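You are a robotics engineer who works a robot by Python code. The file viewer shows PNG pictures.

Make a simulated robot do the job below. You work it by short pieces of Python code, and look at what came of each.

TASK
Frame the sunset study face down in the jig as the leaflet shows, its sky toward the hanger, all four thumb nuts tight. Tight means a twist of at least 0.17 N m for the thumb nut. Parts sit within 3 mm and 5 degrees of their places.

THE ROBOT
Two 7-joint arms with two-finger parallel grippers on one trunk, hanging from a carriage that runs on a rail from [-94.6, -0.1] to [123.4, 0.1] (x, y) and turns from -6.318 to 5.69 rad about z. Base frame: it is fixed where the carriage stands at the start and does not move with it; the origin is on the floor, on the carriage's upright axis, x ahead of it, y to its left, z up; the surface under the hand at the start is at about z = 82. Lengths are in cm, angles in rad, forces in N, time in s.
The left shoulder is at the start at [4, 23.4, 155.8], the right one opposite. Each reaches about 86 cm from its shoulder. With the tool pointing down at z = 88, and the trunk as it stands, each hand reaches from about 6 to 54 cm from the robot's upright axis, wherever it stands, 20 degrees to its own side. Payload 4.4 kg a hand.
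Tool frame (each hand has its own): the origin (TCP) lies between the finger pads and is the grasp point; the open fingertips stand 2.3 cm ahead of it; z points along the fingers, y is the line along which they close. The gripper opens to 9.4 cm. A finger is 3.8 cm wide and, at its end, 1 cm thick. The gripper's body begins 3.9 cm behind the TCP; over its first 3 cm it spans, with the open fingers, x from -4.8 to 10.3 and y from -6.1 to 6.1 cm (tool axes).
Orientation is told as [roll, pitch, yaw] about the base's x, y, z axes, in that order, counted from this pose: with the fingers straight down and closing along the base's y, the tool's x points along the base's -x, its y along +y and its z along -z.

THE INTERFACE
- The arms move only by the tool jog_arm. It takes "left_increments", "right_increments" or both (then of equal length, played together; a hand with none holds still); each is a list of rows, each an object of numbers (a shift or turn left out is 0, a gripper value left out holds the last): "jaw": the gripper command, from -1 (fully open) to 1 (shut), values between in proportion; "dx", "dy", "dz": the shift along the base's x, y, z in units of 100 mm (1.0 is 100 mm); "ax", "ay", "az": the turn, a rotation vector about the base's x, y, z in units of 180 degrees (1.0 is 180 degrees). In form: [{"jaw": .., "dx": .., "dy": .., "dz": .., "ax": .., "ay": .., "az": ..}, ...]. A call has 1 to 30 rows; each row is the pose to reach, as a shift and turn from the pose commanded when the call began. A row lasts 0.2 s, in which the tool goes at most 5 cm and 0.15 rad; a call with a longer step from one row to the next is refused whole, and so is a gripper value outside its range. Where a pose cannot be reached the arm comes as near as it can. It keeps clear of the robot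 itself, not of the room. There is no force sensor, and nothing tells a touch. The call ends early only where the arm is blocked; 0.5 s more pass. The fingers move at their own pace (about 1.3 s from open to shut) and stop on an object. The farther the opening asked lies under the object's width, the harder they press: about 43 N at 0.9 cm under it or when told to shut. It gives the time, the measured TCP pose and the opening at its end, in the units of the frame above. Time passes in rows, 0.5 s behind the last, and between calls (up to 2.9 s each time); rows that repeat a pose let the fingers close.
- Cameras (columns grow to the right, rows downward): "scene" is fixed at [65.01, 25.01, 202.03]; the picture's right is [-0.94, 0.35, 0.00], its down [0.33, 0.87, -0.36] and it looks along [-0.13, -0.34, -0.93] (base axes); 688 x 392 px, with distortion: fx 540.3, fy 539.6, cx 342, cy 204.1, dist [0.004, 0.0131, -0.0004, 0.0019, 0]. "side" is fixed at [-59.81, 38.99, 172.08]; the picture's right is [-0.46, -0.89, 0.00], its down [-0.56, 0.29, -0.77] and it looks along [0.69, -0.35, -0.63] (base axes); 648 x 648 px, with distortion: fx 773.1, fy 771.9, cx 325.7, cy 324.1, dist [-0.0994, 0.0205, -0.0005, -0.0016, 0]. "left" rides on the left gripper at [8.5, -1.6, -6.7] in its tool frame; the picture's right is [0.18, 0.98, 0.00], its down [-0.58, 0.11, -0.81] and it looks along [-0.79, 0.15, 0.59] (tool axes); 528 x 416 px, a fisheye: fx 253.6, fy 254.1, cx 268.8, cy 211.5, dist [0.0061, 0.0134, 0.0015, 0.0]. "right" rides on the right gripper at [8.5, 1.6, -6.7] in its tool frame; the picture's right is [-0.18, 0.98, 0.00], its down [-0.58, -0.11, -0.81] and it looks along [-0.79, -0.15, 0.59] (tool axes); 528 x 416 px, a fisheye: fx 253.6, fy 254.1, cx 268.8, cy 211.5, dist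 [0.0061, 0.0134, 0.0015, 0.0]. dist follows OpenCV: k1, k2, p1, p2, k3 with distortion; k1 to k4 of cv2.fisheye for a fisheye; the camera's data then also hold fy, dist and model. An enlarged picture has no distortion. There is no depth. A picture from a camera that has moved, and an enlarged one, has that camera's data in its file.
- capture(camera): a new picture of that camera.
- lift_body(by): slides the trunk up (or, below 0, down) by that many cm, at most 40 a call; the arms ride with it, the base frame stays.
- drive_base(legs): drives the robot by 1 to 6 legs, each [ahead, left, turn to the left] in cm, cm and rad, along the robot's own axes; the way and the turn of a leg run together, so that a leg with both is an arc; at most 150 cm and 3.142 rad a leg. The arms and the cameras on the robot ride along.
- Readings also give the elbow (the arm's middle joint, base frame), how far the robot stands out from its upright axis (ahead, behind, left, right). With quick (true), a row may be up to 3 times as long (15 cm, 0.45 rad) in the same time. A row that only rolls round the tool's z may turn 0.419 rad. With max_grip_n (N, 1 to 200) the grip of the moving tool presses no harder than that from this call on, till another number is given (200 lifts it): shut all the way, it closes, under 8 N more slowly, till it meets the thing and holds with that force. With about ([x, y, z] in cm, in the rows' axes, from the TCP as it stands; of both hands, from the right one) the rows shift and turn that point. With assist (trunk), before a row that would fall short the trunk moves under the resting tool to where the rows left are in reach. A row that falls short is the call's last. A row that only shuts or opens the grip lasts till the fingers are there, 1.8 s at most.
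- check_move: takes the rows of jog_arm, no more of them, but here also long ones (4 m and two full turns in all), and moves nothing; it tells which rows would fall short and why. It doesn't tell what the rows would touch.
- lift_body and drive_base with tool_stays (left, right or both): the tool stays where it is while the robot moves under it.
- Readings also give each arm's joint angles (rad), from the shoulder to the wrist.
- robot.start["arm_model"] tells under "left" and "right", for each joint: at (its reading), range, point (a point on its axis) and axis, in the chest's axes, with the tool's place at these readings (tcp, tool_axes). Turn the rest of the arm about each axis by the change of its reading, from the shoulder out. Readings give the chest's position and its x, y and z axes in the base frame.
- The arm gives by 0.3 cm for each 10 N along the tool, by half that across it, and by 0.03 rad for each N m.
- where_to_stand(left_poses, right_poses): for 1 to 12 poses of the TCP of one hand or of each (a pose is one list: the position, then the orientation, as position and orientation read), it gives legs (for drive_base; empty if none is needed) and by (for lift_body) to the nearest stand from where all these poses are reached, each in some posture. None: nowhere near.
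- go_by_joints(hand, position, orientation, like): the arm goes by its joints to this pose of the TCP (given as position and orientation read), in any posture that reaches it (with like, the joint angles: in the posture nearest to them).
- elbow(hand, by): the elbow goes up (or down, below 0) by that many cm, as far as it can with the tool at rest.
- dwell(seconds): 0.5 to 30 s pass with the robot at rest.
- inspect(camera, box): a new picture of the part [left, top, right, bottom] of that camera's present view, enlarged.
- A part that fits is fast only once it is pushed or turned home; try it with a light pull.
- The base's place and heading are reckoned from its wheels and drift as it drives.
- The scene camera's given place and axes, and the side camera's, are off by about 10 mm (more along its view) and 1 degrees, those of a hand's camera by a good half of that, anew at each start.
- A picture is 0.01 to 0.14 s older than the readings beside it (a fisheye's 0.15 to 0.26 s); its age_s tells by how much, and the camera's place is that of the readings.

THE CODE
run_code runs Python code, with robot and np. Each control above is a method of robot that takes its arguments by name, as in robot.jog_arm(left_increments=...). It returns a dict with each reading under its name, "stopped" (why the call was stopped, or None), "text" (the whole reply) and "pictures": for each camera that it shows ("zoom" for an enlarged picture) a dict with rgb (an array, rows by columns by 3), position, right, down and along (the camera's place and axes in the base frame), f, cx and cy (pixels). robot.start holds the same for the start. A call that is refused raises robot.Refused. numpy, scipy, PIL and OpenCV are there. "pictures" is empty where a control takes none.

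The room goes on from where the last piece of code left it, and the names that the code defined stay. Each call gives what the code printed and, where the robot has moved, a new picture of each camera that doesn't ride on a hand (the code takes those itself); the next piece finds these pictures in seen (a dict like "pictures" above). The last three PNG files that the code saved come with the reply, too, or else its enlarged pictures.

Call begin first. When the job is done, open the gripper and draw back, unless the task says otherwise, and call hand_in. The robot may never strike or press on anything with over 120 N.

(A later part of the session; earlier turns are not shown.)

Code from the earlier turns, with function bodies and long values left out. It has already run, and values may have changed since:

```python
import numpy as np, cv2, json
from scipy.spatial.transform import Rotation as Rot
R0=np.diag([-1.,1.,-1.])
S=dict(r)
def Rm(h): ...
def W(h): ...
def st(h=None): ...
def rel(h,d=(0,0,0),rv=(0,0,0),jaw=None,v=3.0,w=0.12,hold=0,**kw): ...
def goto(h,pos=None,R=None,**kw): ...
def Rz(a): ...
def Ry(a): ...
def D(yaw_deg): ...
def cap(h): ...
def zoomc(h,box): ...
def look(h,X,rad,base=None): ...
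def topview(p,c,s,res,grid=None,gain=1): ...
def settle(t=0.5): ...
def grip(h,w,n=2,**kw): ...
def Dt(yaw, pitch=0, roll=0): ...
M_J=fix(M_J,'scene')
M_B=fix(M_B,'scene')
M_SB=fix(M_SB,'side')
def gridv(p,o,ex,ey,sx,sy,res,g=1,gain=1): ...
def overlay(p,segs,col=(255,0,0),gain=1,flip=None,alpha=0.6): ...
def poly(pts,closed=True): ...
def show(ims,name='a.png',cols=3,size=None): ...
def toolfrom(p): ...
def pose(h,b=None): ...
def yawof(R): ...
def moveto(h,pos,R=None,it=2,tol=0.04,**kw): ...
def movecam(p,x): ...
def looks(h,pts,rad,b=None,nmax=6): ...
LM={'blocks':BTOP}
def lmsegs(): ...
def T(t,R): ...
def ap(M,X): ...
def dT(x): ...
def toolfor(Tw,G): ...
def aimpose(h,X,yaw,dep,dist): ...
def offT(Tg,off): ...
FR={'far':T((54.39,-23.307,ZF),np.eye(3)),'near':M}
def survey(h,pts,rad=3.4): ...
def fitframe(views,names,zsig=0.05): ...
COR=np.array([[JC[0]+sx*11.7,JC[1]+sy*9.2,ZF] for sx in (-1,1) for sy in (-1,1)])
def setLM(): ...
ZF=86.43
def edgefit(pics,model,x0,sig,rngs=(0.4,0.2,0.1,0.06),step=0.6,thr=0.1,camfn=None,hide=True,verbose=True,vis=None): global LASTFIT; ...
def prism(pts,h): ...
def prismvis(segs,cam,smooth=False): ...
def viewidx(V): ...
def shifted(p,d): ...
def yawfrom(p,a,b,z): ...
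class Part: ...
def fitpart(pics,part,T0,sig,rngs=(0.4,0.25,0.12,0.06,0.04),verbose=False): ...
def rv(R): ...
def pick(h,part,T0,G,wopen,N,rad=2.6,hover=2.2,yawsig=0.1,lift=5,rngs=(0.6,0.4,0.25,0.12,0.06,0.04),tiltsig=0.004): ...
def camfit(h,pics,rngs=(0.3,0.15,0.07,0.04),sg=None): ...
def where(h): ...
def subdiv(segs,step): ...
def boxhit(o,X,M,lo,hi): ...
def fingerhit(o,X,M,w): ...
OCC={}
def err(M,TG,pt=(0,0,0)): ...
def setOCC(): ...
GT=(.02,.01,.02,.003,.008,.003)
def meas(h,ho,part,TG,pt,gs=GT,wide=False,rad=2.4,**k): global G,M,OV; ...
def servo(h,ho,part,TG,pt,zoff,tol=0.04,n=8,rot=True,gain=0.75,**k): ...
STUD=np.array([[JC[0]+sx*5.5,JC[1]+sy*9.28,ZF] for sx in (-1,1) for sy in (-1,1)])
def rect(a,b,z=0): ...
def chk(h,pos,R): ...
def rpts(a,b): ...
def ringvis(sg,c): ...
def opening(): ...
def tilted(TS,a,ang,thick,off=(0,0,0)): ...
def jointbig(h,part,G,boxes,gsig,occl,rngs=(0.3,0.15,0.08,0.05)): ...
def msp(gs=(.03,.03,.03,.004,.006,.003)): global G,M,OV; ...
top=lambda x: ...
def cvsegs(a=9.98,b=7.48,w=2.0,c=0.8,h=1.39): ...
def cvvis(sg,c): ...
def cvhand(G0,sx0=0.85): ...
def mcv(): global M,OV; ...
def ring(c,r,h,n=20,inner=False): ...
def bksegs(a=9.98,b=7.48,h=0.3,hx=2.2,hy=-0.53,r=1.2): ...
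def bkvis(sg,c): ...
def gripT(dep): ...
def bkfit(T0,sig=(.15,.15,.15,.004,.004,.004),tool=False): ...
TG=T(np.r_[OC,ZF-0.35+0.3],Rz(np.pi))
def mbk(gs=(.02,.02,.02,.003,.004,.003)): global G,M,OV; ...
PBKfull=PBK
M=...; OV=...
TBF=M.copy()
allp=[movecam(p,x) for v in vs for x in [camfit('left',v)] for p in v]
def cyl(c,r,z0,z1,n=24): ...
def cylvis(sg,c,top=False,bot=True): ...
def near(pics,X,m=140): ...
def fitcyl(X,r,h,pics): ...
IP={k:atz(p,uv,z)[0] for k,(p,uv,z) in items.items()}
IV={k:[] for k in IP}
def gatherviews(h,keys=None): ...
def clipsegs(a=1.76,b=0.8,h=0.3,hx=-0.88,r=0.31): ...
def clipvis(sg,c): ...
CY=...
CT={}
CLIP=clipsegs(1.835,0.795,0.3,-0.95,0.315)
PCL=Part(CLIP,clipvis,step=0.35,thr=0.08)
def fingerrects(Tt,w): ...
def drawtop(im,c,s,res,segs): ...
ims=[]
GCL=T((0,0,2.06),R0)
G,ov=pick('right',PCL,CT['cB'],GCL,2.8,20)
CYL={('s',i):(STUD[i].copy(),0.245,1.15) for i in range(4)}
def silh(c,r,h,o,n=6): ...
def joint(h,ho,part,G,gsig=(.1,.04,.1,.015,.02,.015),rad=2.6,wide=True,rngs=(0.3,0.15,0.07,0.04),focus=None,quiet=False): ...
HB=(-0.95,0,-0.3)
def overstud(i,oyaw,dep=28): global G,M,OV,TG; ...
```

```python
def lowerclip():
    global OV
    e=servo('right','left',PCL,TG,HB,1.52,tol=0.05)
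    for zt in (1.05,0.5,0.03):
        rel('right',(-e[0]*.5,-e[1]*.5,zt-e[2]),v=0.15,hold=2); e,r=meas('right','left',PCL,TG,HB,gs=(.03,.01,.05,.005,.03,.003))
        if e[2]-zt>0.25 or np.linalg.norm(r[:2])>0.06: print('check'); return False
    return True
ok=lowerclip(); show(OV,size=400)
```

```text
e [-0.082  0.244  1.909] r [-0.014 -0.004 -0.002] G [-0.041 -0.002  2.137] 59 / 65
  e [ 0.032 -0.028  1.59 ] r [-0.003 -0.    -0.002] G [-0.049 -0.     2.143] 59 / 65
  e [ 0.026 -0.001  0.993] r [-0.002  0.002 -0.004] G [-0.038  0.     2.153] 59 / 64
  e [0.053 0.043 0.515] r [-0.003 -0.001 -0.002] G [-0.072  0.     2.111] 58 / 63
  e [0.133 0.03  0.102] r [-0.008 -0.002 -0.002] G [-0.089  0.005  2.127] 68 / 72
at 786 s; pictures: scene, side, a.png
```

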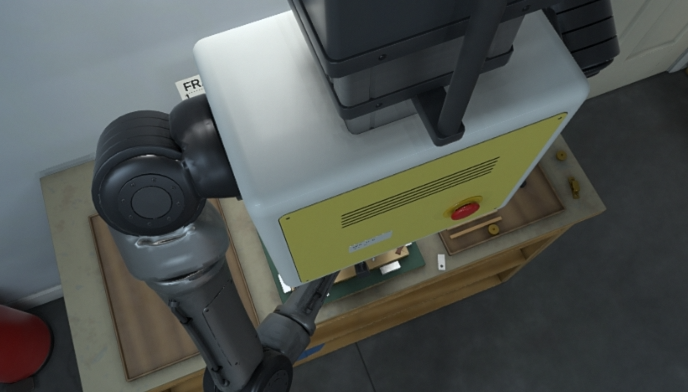

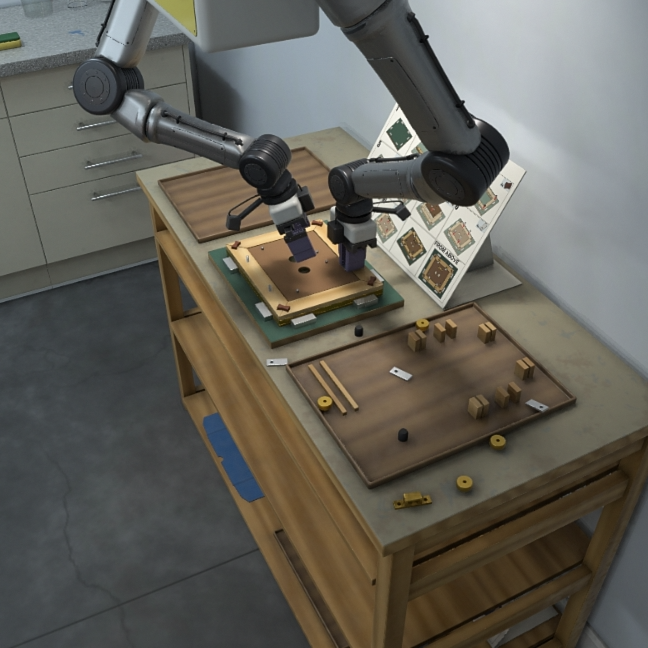

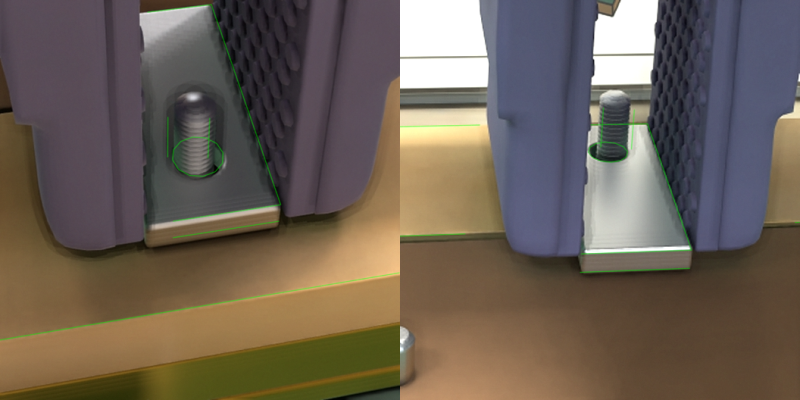

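```python
def releaseclip(i):
    global OV
    e,r=err(M,TG,HB); rel('right',(-e[0],-e[1]*.5,-max(e[2],0)-0.03),hold=2)
    grip('right',2.8,n=3); settle(); rel('right',(0,0,4),v=0.8,hold=1)
    OCC['c%d'%i]=(TG,(-1.85,-.8,-.3),(1.85,.8,0.02)); CYL[('s',i)]=(STUD[i]+[0,0,0.35],0.245,0.8)
    zs=[look(h,STUD[i]+[0,0,0.4],3.0) for h in ('right','left')]
    pp=[movecam(z,camfit(z['cam'],[z,zoomc(z['cam'],[50,10,280,240]),zoomc(z['cam'],[260,10,490,240])])) for z in zs]
    Mc,OV=fitpart(pp,PCL,TG,[.1,.1,.05,.01,.01,.05],rngs=(0.2,0.1,0.05)); print('clip',i,err(Mc,TG,HB)); return Mc
CLF={}; CLF[0]=releaseclip(0); o1=OV
goto('left',(72,-8,100),D(-110))
goto('right',(34,-14,93),D(0)); goto('right',(24,-14,92),D(-90)); goto('right',(21.1,-15.4,90),D(-154)); st('right')
CT['cC'][2,3]=82.92; CT['cC'][:3,:3]=Rz(np.radians(-153.85)); GCL=T((0,0,2.0),R0)
G,ov=pick('right',PCL,CT['cC'],GCL,2.8,20)
goto('right',(34,-14,93),D(-60)); goto('right',(48,-16,94),D(30)); goto('right',(58,-19,94),D(90))
overstud(2,-120); ok=lowerclip(); show(o1+OV,size=300,cols=4)
```

```text
clip 0 (array([0.03 , 0.   , 0.058]), array([-0.011,  0.002,  0.006]))
right [ 21.   -15.36  89.87] [ 0.001 -0.001 -2.689] w 2.81 elb [5.33, 5.91, 125.08] q [-0.438, 0.731, -0.565, 1.801, 0.333, -1.035, 1.801]
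 base [52.33, 0.01, -1.572] out [27.1, 22.9, 49.1, 55.6] chest [52.24, -0.01, 152.59] t 801.0
 pre [ 21.144 -15.392  82.948] [-0.001  0.    -2.686] 57 / 57
 d [ 0.     0.083 -0.74 ] [-0.005  0.004  0.001] 57 / 57
 d [ 0.135  0.011 -0.071] [ 0.002 -0.001  0.001] 53 / 57
 d [-0.149  0.006  0.061] [0.002 0.    0.001] 57 / 57
 w 1.51
 w 1.51
 in hand [-0.107  0.015  1.942] [-0.001 -0.002  0.002] 17 / 19
obs [ 63.89  -11.335  95.709]
 G [-0.129 -0.013  1.955] [-0.    -0.     0.004] inl 394 / 485
(array([-0.079, -0.09 ,  2.003]), array([-0.   , -0.005, -0.004]))
  e [-0.097 -0.136  2.044] r [ 0.    -0.003 -0.005] G [-0.13  -0.009  1.958] 40 / 48
  e [ 0.133 -0.099  1.455] r [ 0.    -0.005 -0.006] G [-0.127 -0.005  1.961] 40 / 46
  e [0.049 0.023 1.39 ] r [ 0.003 -0.004 -0.004] G [-0.119 -0.003  1.96 ] 47 / 51
  e [-0.02  -0.025  1.068] r [ 0.007 -0.004 -0.006] G [-0.115 -0.002  1.967] 49 / 49
  e [0.079 0.059 0.423] r [ 0.008 -0.003 -0.005] G [-0.12  -0.     1.978] 49 / 51
  e [-0.015 -0.015  0.019] r [-0.007 -0.001 -0.004] G [-0.151  0.005  1.983] 50 / 53
at 828 s; pictures: scene, side, a.png
```

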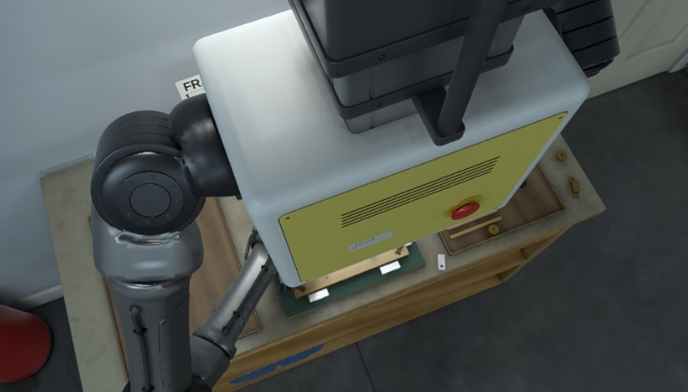

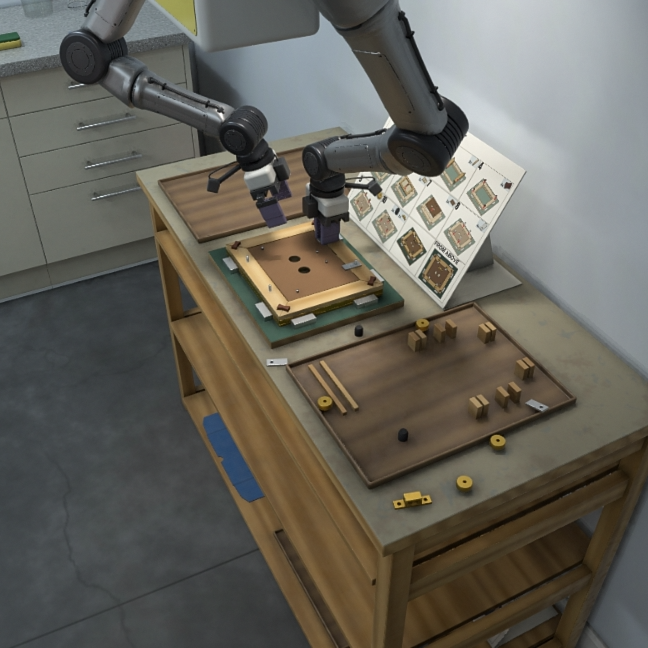

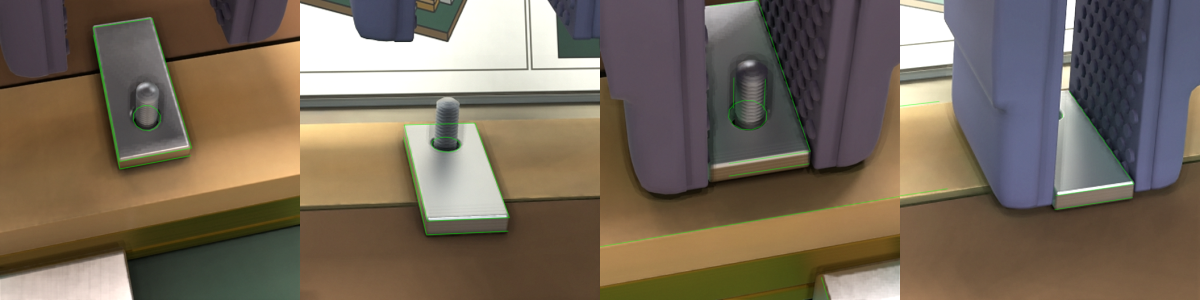

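```python
CLF[2]=releaseclip(2); o1=OV
goto('left',(76,-10,100),D(-180)); goto('left',(72,-14,99),D(-245))
goto('right',(46,-10,94),D(0)); goto('right',(35,3,92),D(-112))
CT['cA'][:3,:3]=Rz(np.radians(-112.5)); CT['cA'][2,3]=82.45
G,ov=pick('right',PCL,CT['cA'],T((-1.4,0,2.02),R0),2.6,20,lift=7)
goto('right',(44,-1,94),D(-90))
overstud(1,-252); ok=lowerclip(); show(o1[:1]+ov[2:]+OV,size=300,cols=4)
```

```text
clip 2 (array([-0.101, -0.007,  0.057]), array([-0.001,  0.007,  0.001]))
 pre [34.015  2.184 82.474] [-0.001 -0.001 -1.952] 42 / 42
 d [-0.03   0.088 -0.686] [ 0.001 -0.001 -0.008] 53 / 57
 d [0.023 0.046 0.02 ] [ 0.001 -0.    -0.006] 53 / 55
 w 1.5
 w 1.5
 in hand [-1.38   0.012  1.998] [-0.002 -0.001 -0.011] 15 / 16
obs [ 53.756 -12.968  95.709]
 G [-1.436  0.024  2.045] [-0.001 -0.001 -0.006] inl 409 / 505
(array([0.027, 0.022, 1.901]), array([-0.008,  0.001, -0.   ]))
  e [0.027 0.046 1.905] r [-0.004  0.001 -0.003] G [-1.434  0.021  2.044] 65 / 70
  e [0.044 0.097 1.525] r [-0.006  0.001 -0.004] G [-1.426  0.021  2.042] 61 / 63
  e [0.047 0.104 1.476] r [-0.005  0.002 -0.004] G [-1.422  0.022  2.039] 58 / 61
  e [-0.024 -0.006  1.479] r [-0.004  0.003 -0.004] G [-1.424  0.021  2.041] 56 / 59
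  e [-0.047  0.028  1.021] r [-0.     0.003 -0.004] G [-1.422  0.02   2.043] 49 / 51
  e [-0.049 -0.057  0.587] r [-0.     0.003 -0.006] G [-1.42   0.02   2.042] 46 / 46
  e [-0.005 -0.056  0.077] r [-0.     0.003 -0.007] G [-1.425  0.019  2.044] 52 / 54
at 865 s; pictures: scene, side, a.png
```

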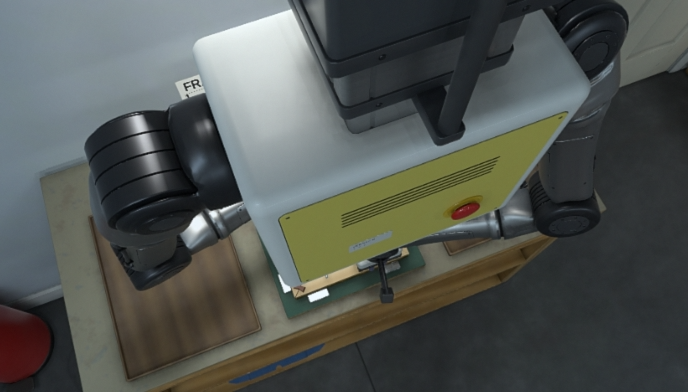

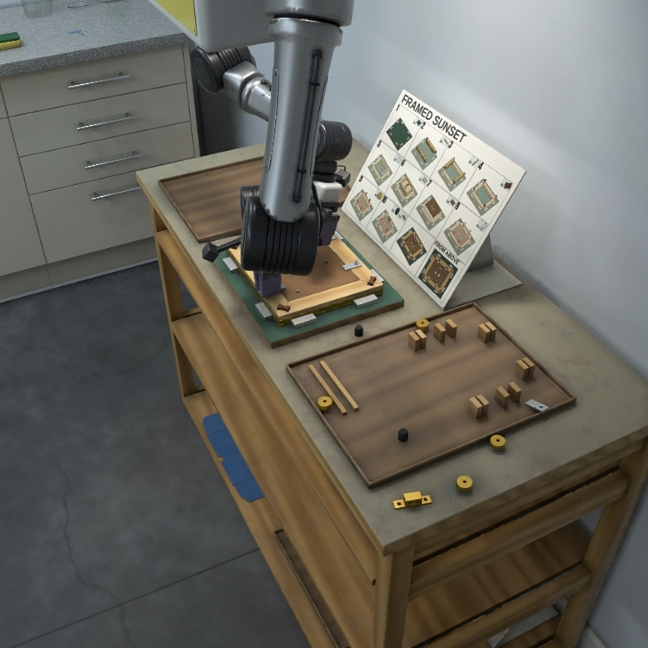

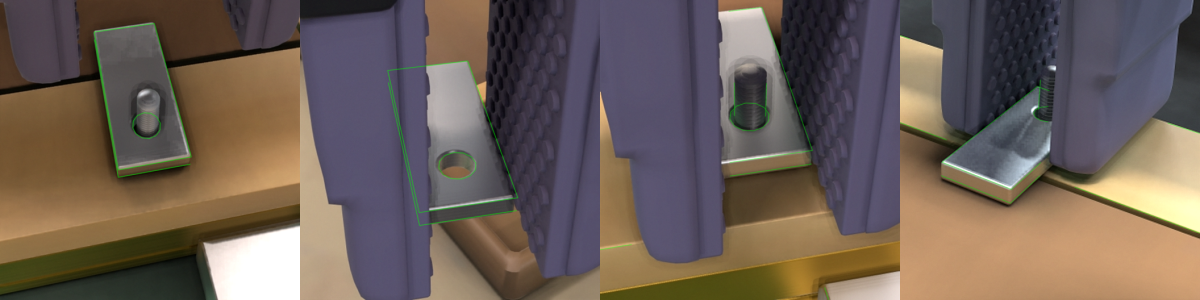

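```python
CLF[1]=releaseclip(1); o1=OV
goto('left',(74,-14,99),D(-245))
goto('right',(30,-8,95),D(-40)); goto('right',(12,-22,95),D(10)); st('right'); goto('right',(4,-31,91),CT['cD'][:3,:3]@R0); st('right')
G,ov=pick('right',PCL,CT['cD'],T((-0.9,0,2.04),R0),2.5,20,lift=7,tiltsig=0.01)
show(o1[:1]+ov,size=300,cols=4)
```

```text
clip 1 (array([ 0.193, -0.178,  0.161]), array([-0.   , -0.007, -0.012]))
right [ 12.21 -22.03  94.9 ] [0.006 0.001 0.179] w 2.79 elb [-4.64, -10.79, 137.22] q [0.386, 1.182, -1.538, 1.813, 0.644, -0.75, -0.696]
 base [52.33, 0.01, -1.572] out [27.7, 9.4, 58.3, 63.9] chest [52.24, 0.0, 152.59] t 874.8
right [  3.88 -31.08  90.95] [0.035 0.27  0.172] w 2.79 elb [-1.16, -14.66, 132.98] q [0.496, 1.025, -1.52, 1.417, 0.691, -0.848, -0.85]
 base [52.33, 0.01, -1.572] out [36.6, 9.4, 58.3, 60.5] chest [52.23, 0.0, 152.59] t 876.2
 pre [  3.791 -31.059  83.457] [0.023 0.267 0.166] 57 / 57
 d [-0.119  0.029 -0.541] [-0.001  0.003 -0.001] 50 / 50
 d [-0.143  0.013 -0.189] [-0.001 -0.01  -0.003] 45 / 52
 d [ 0.09  -0.062 -0.064] [-0.001 -0.011 -0.002] 50 / 57
 w 1.5
 w 1.5
 in hand [-1.109  0.017  2.014] [ 0.001 -0.005 -0.001] 12 / 18
at 886 s; pictures: scene, side, a.png
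```

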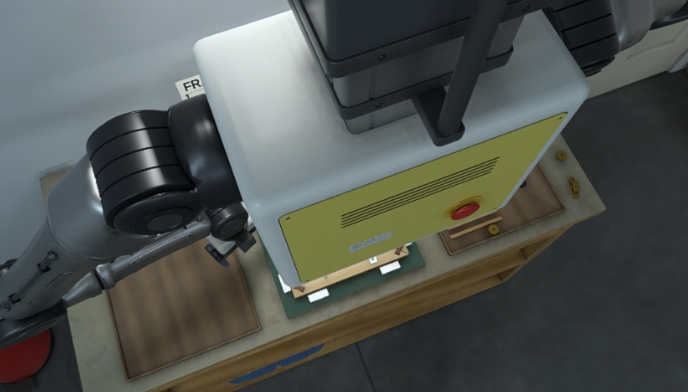

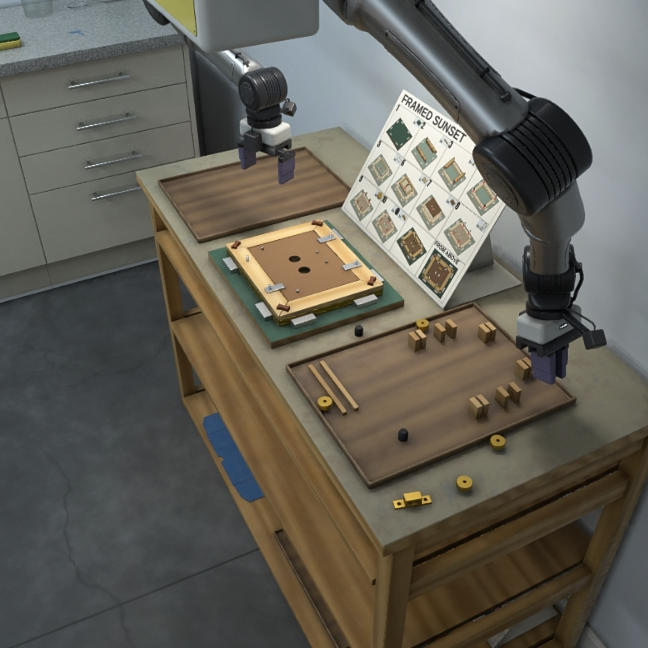

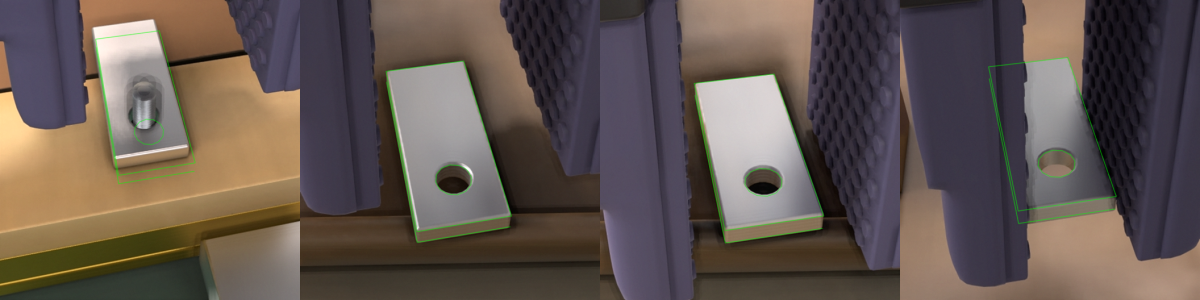

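```python
GHOLD=G.copy()
goto('right',(22,-10,96),D(-40))
def resurvey(h='left',poses=(((55,-15,96),(-270,10)),((56,-12,96),(-180,10)),((54,-8,96),(-90,10))),extra=None):
    global allp
    vs=[]
    for pos,o in poses:
        goto(h,pos,Dt(*o)); v=survey(h,COR); b=cap(h); vs.append(v+looks(h,STUD+[0,0,0.5] if extra is None else extra,3.0,b,8))
    fitframe(vs,['far','near','mx','px']); setLM(); setOCC(); lm=LM.pop('bkholes',None)
    allp=[movecam(p,x) for v in vs for x in [camfit(h,v)] for p in v]
    for i in range(4):
        M=FR['far' if i in(0,2) else 'near']; c=[ap(M,(s*5.505,1.705,0)) for s in (-1,1)]; STUD[i]=min(c,key=lambda q:np.linalg.norm(q-STUD[i]))
        if ('s',i) in CYL: CYL[('s',i)]=(np.r_[STUD[i][:2],CYL[('s',i)][0][2]],)+CYL[('s',i)][1:]
    print(STUD[:,:2].ravel())
resurvey(); ims=[]
def clipcheck(i):
    pp=near(allp,CLF[i][:3,3],190); R=Rz(np.radians(90 if i in(0,2) else -90)); T0=T(STUD[i]-R@np.array(HB),R)
    Mc,ov=fitpart(pp,PCL,T0,[.1,.1,.05,.01,.01,.05],rngs=(0.2,0.1,0.05)); CLF[i]=Mc; print('clip',i,err(Mc,T0,HB),len(pp),LASTFIT['inl'],'/',LASTFIT['n']); return ov[0]
for i in (0,2,1): ims.append(clipcheck(i))
x,_=fitcyl(STUD[3].copy(),0.24,1.1,allp)
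goto('left',(74,-14,99),D(-180)); goto('left',(74,-14,99),D(-245)); show(ims,size=300)
```

```text
inl 812 / 834
far [ -0.015 -10.944  86.423] yaw 0.0006
near [ 0.085 10.93  86.423] yaw 3.1405
mx [-13.442  -0.007  86.423] yaw -1.5704
px [13.455 -0.032 86.423] yaw 1.5714
[ 48.835 -21.597  48.934  -3.124  59.845 -21.59   59.944  -3.136]
clip 0 (array([ 0.019, -0.007,  0.074]), array([-0.008, -0.007,  0.012])) 2 85 / 108
clip 2 (array([-0.032, -0.027,  0.061]), array([-0.007,  0.018, -0.002])) 4 179 / 222
clip 1 (array([ 0.022, -0.069,  0.085]), array([-0.001, -0.013, -0.018])) 3 145 / 171
[59.953 -3.146  0.241] 3 30 / 30
at 903 s; pictures: scene, side, a.png
```

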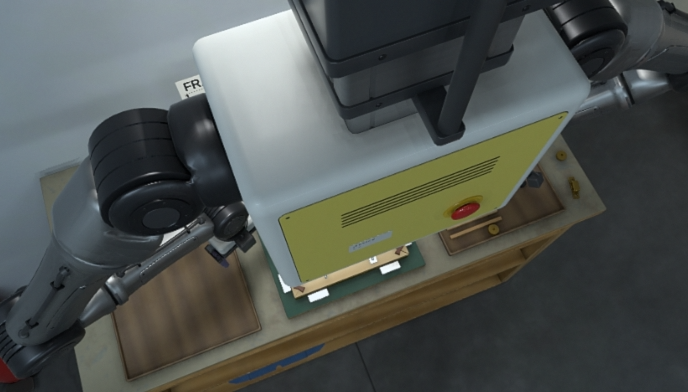

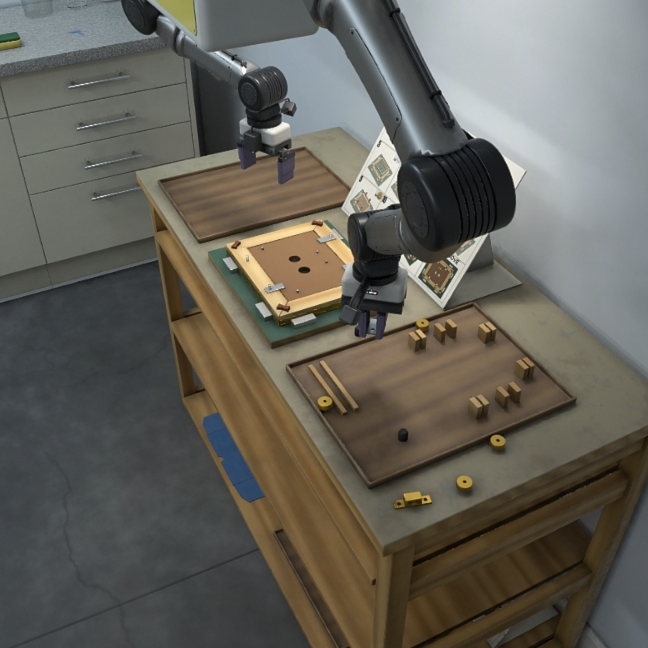

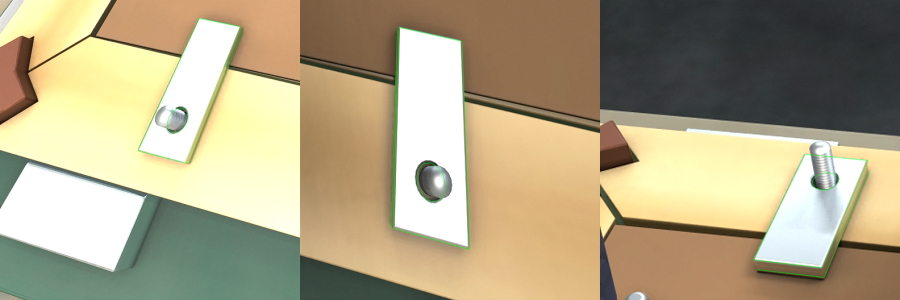

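```python
G=GHOLD; HB=(-0.95,0,-0.35); PCL.segs=clipsegs(1.835,0.795,0.35,-0.95,0.315)
goto('right',(44,-2,95),D(-90))
overstud(3,-250); ok=lowerclip(); o0=OV
if ok: CLF[3]=releaseclip(3)
show(o0+OV,size=300,cols=4)
```

```text
obs [ 65.241 -12.794  95.701]
 G [-1.072  0.021  1.987] [-0.001 -0.007 -0.001] inl 383 / 460
(array([-0.028,  0.041,  1.999]), array([-0.004, -0.006,  0.002]))
  e [-0.014  0.177  2.047] r [-0.003 -0.004  0.002] G [-1.077  0.025  1.985] 56 / 59
  e [ 0.091 -0.099  1.423] r [-0.003 -0.006  0.002] G [-1.081  0.024  1.987] 57 / 57
  e [ 0.005 -0.02   1.57 ] r [-0.003 -0.009  0.004] G [-1.081  0.024  1.986] 59 / 59
  e [-0.064  0.068  1.051] r [-0.003 -0.007  0.002] G [-1.084  0.023  1.991] 55 / 55
  e [ 0.048 -0.035  0.635] r [-0.008 -0.008  0.003] G [-1.084  0.023  1.983] 44 / 45
  e [-0.03   0.018 -0.132] r [-0.004 -0.01   0.003] G [-1.088  0.021  1.991] 52 / 53
clip 3 (array([-0.143,  0.045,  0.055]), array([ 0.001, -0.009, -0.005]))
at 920 s; pictures: scene, side, a.png
```

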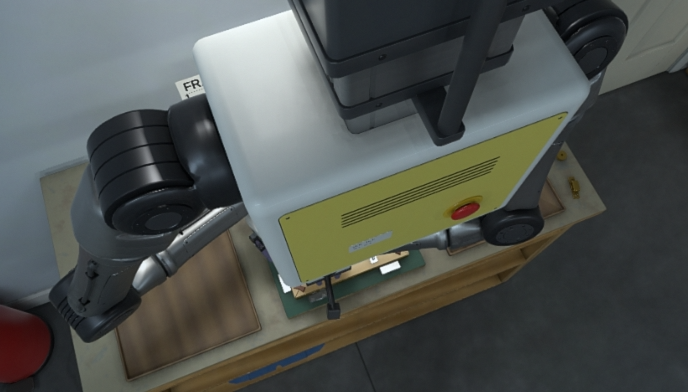

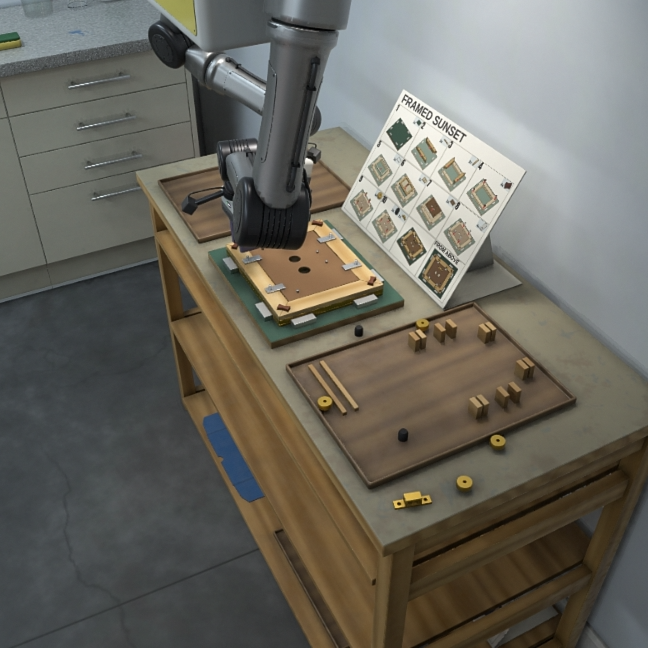

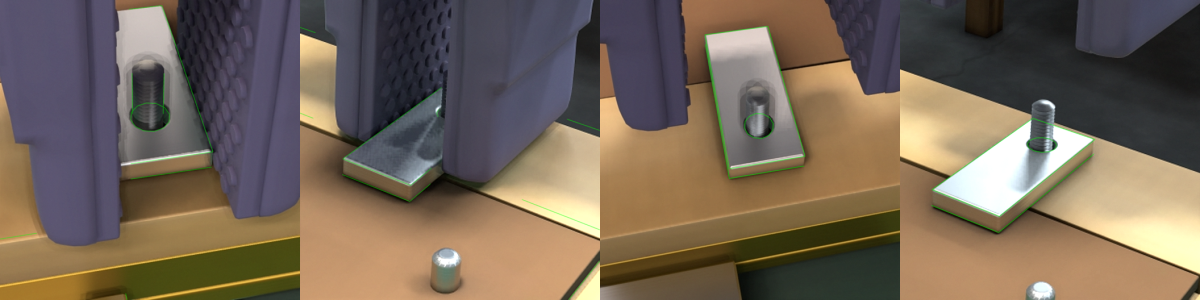

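```python
goto('right',(30,-2,96),D(-90))
resurvey(); [clipcheck(i) for i in range(4)]
goto('left',(74,-8,99),D(-180))
def nutsegs(r=1.19,rh=0.27): return np.concatenate([ring((0,0),r,0.1,24)[:24],ring((0,0),rh,0.1,12)[:12]])
V=IV['n4']+IV['n3'][:0]+[M_SB,M_B]; vi=viewidx(V)
mod=lambda x:nutsegs(x[3],x[4])+x[:3]; cf=lambda p,x,j:shifted(p,x[5+3*vi[j]:8+3*vi[j]])
x=edgefit(V,mod,[-4.17,-11.25,83.45,1.19,0.27]+[0]*9,[.2,.2,.1,.05,.03]+[.06]*9,camfn=cf,step=0.3,thr=0.05,rngs=(0.25,0.15,0.08,0.04))
NR,NH=x[3],x[4]; PNT=Part(nutsegs(NR,NH),step=0.35,thr=0.05); PNT.focus=(0,0,-0.9)
goto('right',(6,-8,94),D(-90)); goto('right',(-4.1,-11,91),D(-90)); st('right')
GN=T((0,0,1.7),R0)
G,ov=pick('right',PNT,T(x[:3],Rz(-np.pi/2)),GN,3.8,20,yawsig=0.001,lift=6)
goto('right',(30,-4,97),D(-90)); goto('right',(44,2,98),D(-90))
t,R=aimpose('left',(44,2,95.7),-250,2,21); print(t)
show(ov,size=300)
```

```text
inl 838 / 857
far [ -0.017 -10.941  86.422] yaw 0.0007
near [-0.045 10.923 86.422] yaw 3.1414
mx [-13.443  -0.016  86.422] yaw -1.5704
px [13.443 -0.024 86.422] yaw 1.5725
[ 48.833 -21.595  48.806  -3.136  59.843 -21.587  59.816  -3.139]
clip 0 (array([ 0.018, -0.001,  0.032]), array([-0.003, -0.007,  0.005])) 2 90 / 108
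clip 1 (array([ 0.014, -0.068,  0.037]), array([-0.003, -0.012, -0.018])) 3 146 / 171
clip 2 (array([-0.063, -0.001,  0.042]), array([ 0.001,  0.013, -0.011])) 4 180 / 222
clip 3 (array([-0.037,  0.045,  0.044]), array([-0.004,  0.002,  0.007])) 3 136 / 160
fit n 106 inl 97 med 0.003 x [ -4.151 -11.236  83.465   1.16    0.288   0.011   0.008   0.003  -0.033  -0.018   0.004   0.021   0.009  -0.013] sd [0.039 0.039 0.056 0.004 0.004 0.051 0.04  0.053 0.041 0.037 0.051 0.046 0.038 0.054]
right [ -4.18 -11.06  90.89] [-0.004 -0.004 -1.571] w 2.79 elb [-6.15, -4.41, 138.97] q [-0.026, 1.286, -1.337, 1.45, 0.85, -0.26, 0.67]
 base [52.33, 0.01, -1.572] out [27.1, 16.3, 55.3, 65.7] chest [52.39, -0.01, 152.54] t 939.1
 pre [ -4.211 -11.282  83.478] [-0.    -0.    -1.571] 36 / 36
 d [-0.073 -0.021 -0.724] [-0.002  0.002 -0.   ] 36 / 36
 d [0.021 0.005 0.05 ] [ 0.006 -0.002 -0.001] 36 / 36
 w 2.35
 w 2.34
 in hand [-0.028  0.017  1.7  ] [-0.003  0.009  0.   ] 27 / 27
[48.7   -7.316 98.081]
at 952 s; pictures: scene, side, a.png
```

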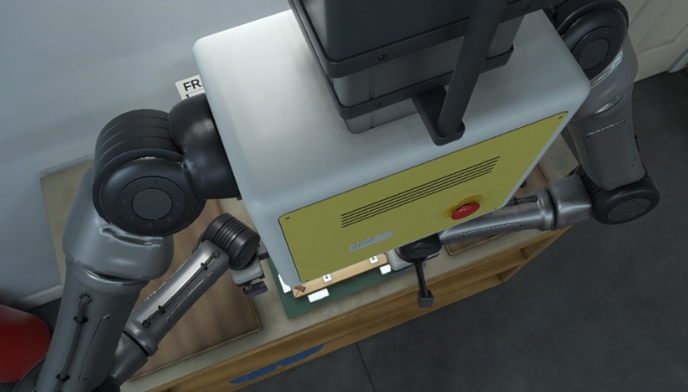

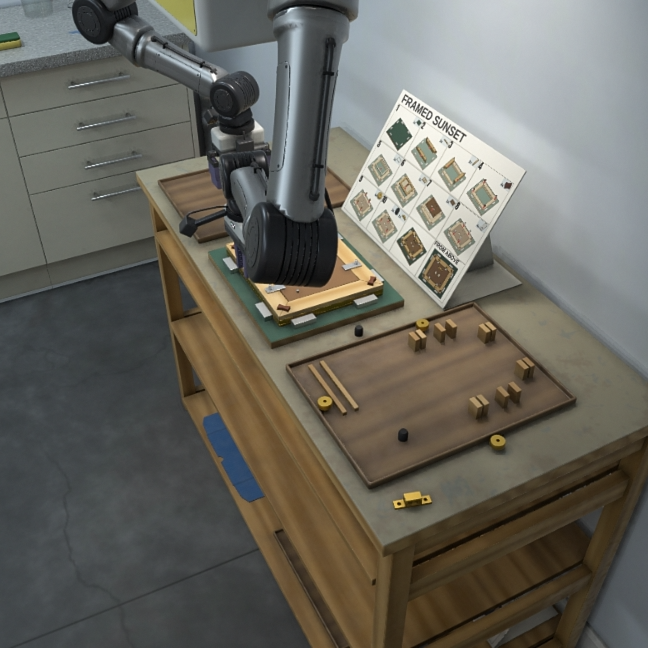

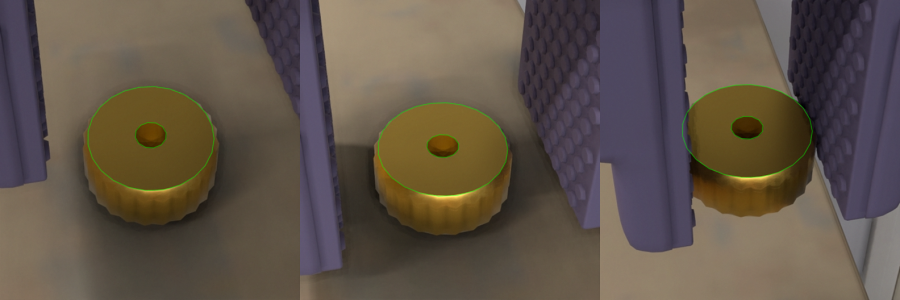

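```python
goto('right',(46,-4,100),D(0))
t,R=aimpose('left',(46,-4,97.8),-180,0,25); print(t); goto('left',t+[8,0,0],R); goto('left',t,R); settle(); st()
tr,Rr=pose('right'); Xn=ap(T(tr,Rr)@G,(0,0,0))
z=look('left',Xn-[0,0,0.6],2.2); v=Xn-z['position']; ex=np.array([v[1],-v[0],0]);ex/=np.linalg.norm(ex); print(Xn,z['position'])
show([gridv(z,Xn-[0,0,0.6],ex,(0,0,1),1.8,1.4,180,0.2,1.5)])
```

```text
[60.394 -2.177 99.823]
left [60.29 -2.16 99.83] [ 0.001 -0.838  3.133] w 9.37 elb [99.38, 7.85, 125.94] q [-0.476, 0.75, -1.016, 2.042, 0.576, -0.466, -0.857]
right [46.   -3.81 99.91] [0.    0.001 0.001] w 2.34 elb [13.45, -8.6, 118.47] q [0.148, 0.503, -1.74, 2.107, 0.065, -1.588, 0.152]
 base [52.33, 0.01, -1.572] out [27.1, 14.9, 54.9, 45.5] chest [52.36, 0.04, 152.62] t 958.9
[45.976 -3.766 98.15 ] [70.377 -0.383 97.898]
at 959 s; pictures: scene, side, a.png
```

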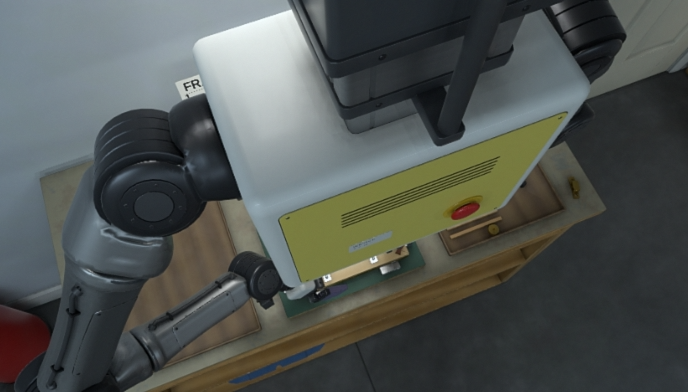

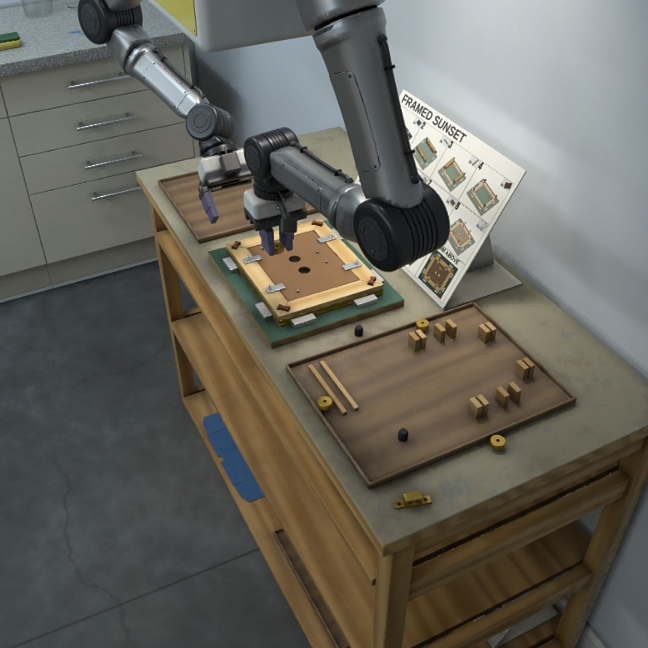

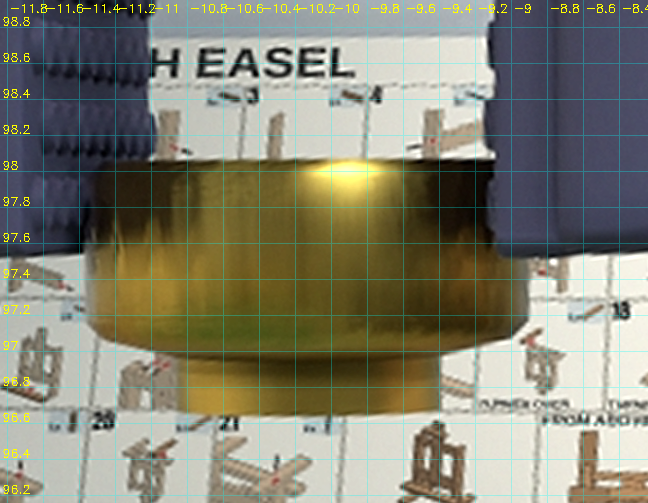

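```python
NUT=np.concatenate([nutsegs(NR,NH),ring((0,0),0.72,0.1,16)[:16]+[0,0,-1.4]])
def nutvis(sg,c):
    ctr=sg[36:].mean((0,1)); v=c-ctr; dep=np.arctan2(v[2],np.hypot(*v[:2])); m=sg[36:].mean(1)-ctr
    return np.r_[np.ones(36,bool),(m[:,:2]@v[:2]>0.2*np.hypot(*v[:2]))&(dep<0.5)]
PNT=Part(NUT,nutvis,step=0.35,thr=0.05); PNT.focus=(0,0,-1.0)
ZCL=ZF+0.37; NB=(0,0,-1.4)
def nutmeas(i,gs=GT,wide=False,ho='left',**k):
    global M,G,OV
    M,G,OV=joint('right',ho,PNT,G,gs,wide=wide,rad=2.8,quiet=True,**k); e=ap(M,NB)-np.r_[STUD[i][:2],ZCL]; tilt=np.cross([0,0,1],M[:3,2])
    print('  e',e,'tilt',tilt[:2],'G',G[:3,3],'yaw %.0f q7 %.2f w %.2f'%(np.degrees(yawof(Rm('right'))),S['right_joint angles'][6],W('right')),LASTFIT['inl'],'/',LASTFIT['n']); return e,tilt
def overnut(i,oyaw=-180,dep=22,dist=29,y0=150):
    global G
    G=T(G[:3,3],R0); t=np.r_[STUD[i][:2],ZCL+1.4+1.7+G[2,3]]
    goto('right',t+[0,0,2.5],D(0)); moveto('right',t,D(0),it=1,v=1)
    to,R=aimpose('left',STUD[i]+[0,0,1.8],oyaw,dep,dist); print('obs',to); goto('left',to,R); settle()
    nutmeas(i,(.08,.03,.08,.008,.015,.0001),True); o=OV
    rel('right',(0,0,0.3),(0,0,np.radians(y0)),w=0.14,hold=2)
    nutmeas(i,(.01,.01,.01,.003,.003,.0001),True); return o
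for i in range(4): OCC['c%d'%i]=(CLF[i],(-1.85,-.8,-.35),(1.85,.8,-0.03)); LM['clip%d'%i]=ap(CLF[i],PCL.segs[:4]); CYL[('s',i)]=(STUD[i]+[0,0,0.38],0.245,0.81)
goto('left',(72,-3,100),Dt(-180,-26))
o=overnut(1); st(); show(o+OV,size=330,cols=4)
```

```text
obs [65.06  -0.721 96.977]
  e [-0.068 -0.098  1.611] tilt [0.002 0.02 ] G [-0.026  0.003  1.732] yaw 0 q7 0.14 w 2.34 497 / 663
  e [-0.121 -0.103  1.862] tilt [-0.013 -0.014] G [-0.028  0.009  1.732] yaw 150 q7 -2.01 w 2.34 435 / 575
left [65.21 -0.74 96.81] [ 0.003 -0.457  3.142] w 9.37 elb [97.38, 13.49, 127.34] q [-0.658, 0.672, -0.82, 2.061, 0.188, -0.785, -0.698]
right [48.65 -3.17 91.83] [ 0.003 -0.004  2.614] w 2.34 elb [23.08, -19.98, 119.24] q [0.497, 0.225, -2.239, 1.787, 0.265, -1.318, -2.007]
 base [52.33, 0.01, -1.572] out [28.1, 20.8, 53.1, 36.5] chest [52.36, 0.04, 152.68] t 967.8
at 968 s; pictures: scene, side, a.png
```

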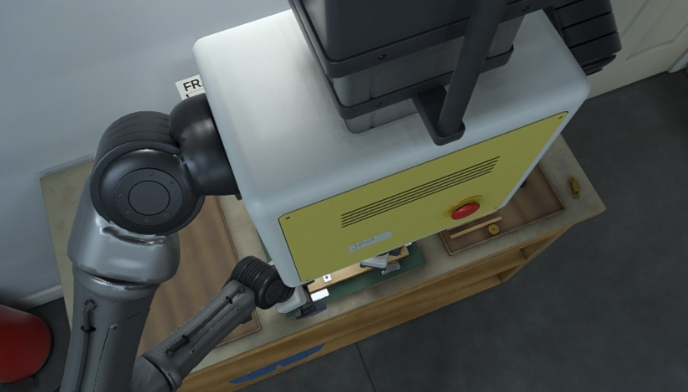

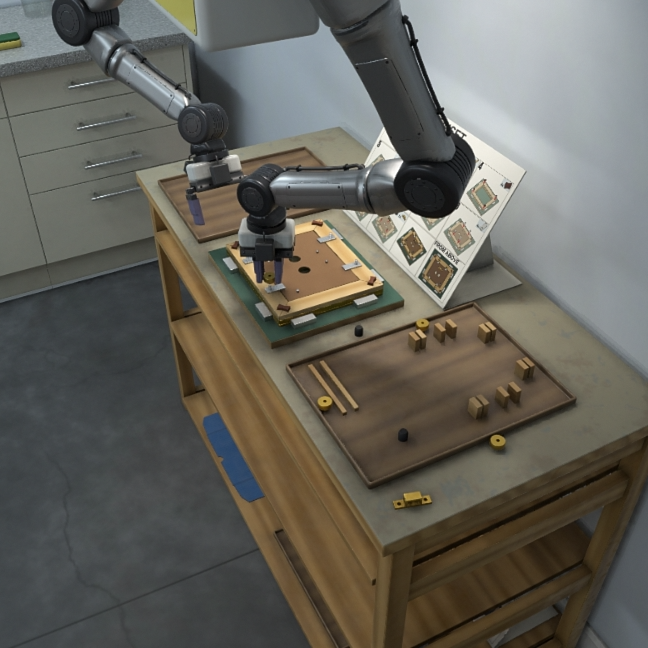

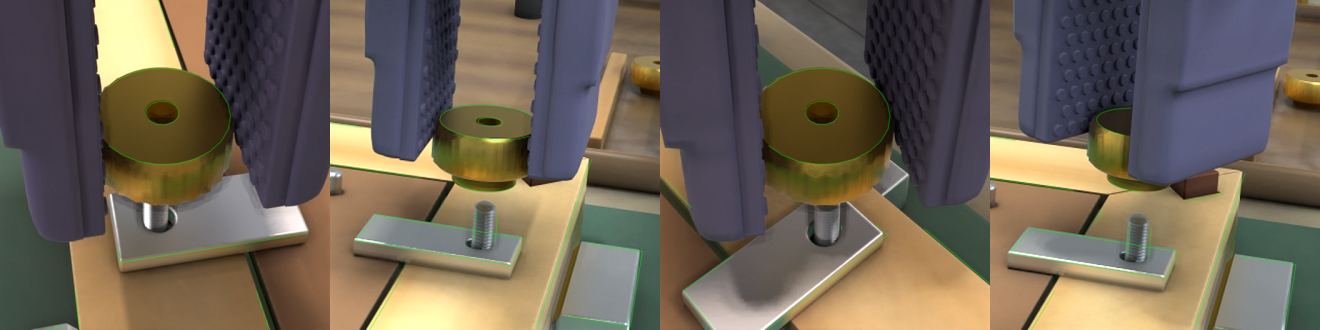

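```python
GZ=(.015,.01,.015,.003,.005,.0001)
def nutservo(i,z,tol=0.04,n=7):
    for k in range(n):
        e,_=nutmeas(i,GZ)
        if np.abs(e[:2]).max()<tol and e[2]<z+0.12: break
        d=np.array([0,0,z])-e
        if np.linalg.norm(d[:2])<0.2: d[:2]*=0.75
        if abs(d[2])<0.08: d[2]=0
        rel('right',d,v=0.4,hold=2)
    return e
e=nutservo(1,1.15); zc=e[2]
for k in range(4):
    rel('right',(-e[0]*.5,-e[1]*.5,-0.2),v=0.1,hold=2); zc-=0.2; e,_=nutmeas(1,GZ); print('    cmd',round(zc,2))
    if e[2]-zc>0.2: break
show(OV,size=400)
```

```text
e [-0.085 -0.085  1.857] tilt [-0.011 -0.013] G [-0.03   0.011  1.724] yaw 150 q7 -2.01 w 2.34 108 / 113
  e [-0.036 -0.06   1.186] tilt [-0.009 -0.011] G [-0.03   0.011  1.722] yaw 150 q7 -2.01 w 2.34 99 / 105
  e [-0.025 -0.058  1.213] tilt [-0.008 -0.01 ] G [-0.03   0.011  1.722] yaw 150 q7 -2.01 w 2.34 97 / 103
  e [0.114 0.001 1.196] tilt [-0.009 -0.01 ] G [-0.03   0.012  1.721] yaw 150 q7 -2.01 w 2.34 96 / 104
  e [-0.023  0.026  1.169] tilt [-0.01  -0.009] G [-0.028  0.012  1.717] yaw 150 q7 -2.01 w 2.34 95 / 102
  e [-0.043  0.002  1.066] tilt [-0.008 -0.009] G [-0.028  0.012  1.72 ] yaw 150 q7 -2.01 w 2.34 89 / 98
    cmd 0.97
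  e [-0.069 -0.006  0.745] tilt [-0.009 -0.008] G [-0.027  0.013  1.718] yaw 150 q7 -2.01 w 2.34 86 / 91
    cmd 0.77
  e [-0.064 -0.01   0.605] tilt [-0.008 -0.006] G [-0.028  0.012  1.72 ] yaw 150 q7 -2.01 w 2.34 82 / 89
    cmd 0.57
  e [0.043 0.011 0.325] tilt [-0.007 -0.008] G [-0.023  0.014  1.722] yaw 150 q7 -2.08 w 2.34 76 / 80
    cmd 0.37
at 975 s; pictures: scene, side, a.png
```

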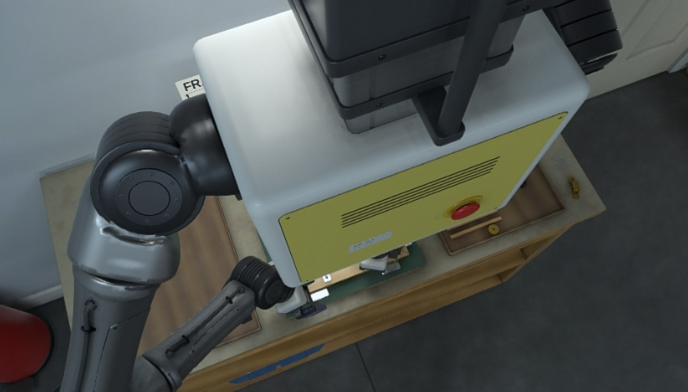

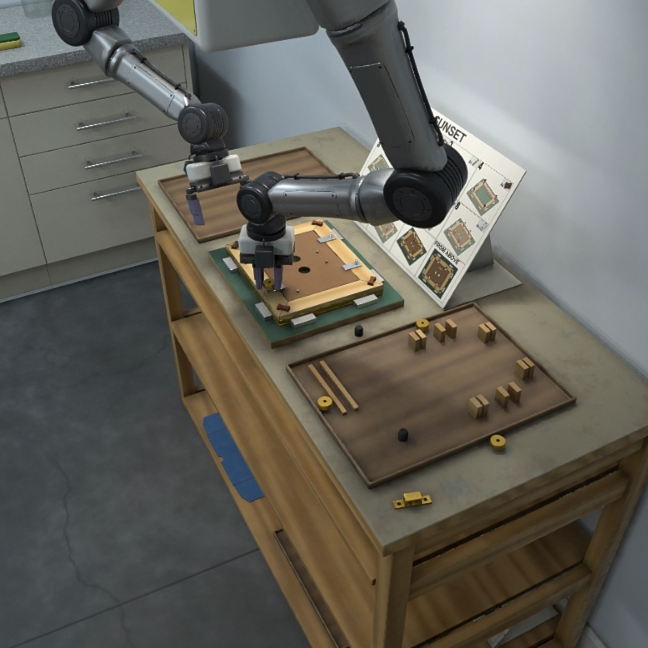

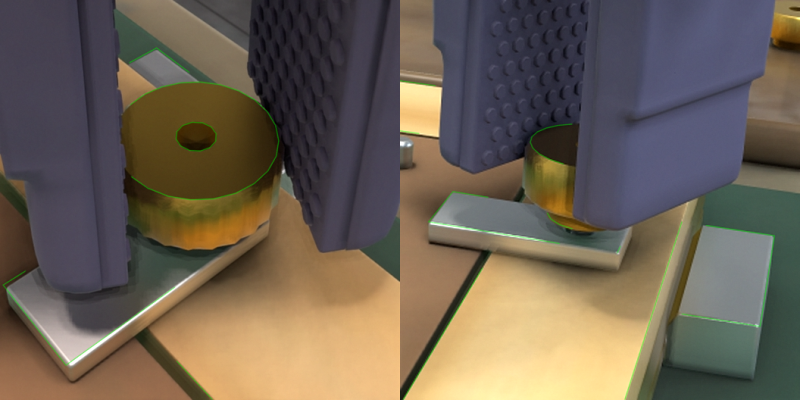

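```python
for k in range(2):
    rel('right',(-e[0]*.5,-e[1]*.5,-0.15),v=0.1,hold=2); zc-=0.15; e,_=nutmeas(1,GZ); print('    cmd',round(zc,2))
show(OV,size=300)
```

```text
e [0.036 0.007 0.321] tilt [-0.006 -0.007] G [-0.021  0.015  1.72 ] yaw 150 q7 -2.08 w 2.34 78 / 80
    cmd 0.22
  e [0.037 0.007 0.321] tilt [-0.006 -0.006] G [-0.02   0.016  1.717] yaw 150 q7 -2.08 w 2.34 77 / 80
    cmd 0.07
at 977 s; pictures: scene, side, a.png
```

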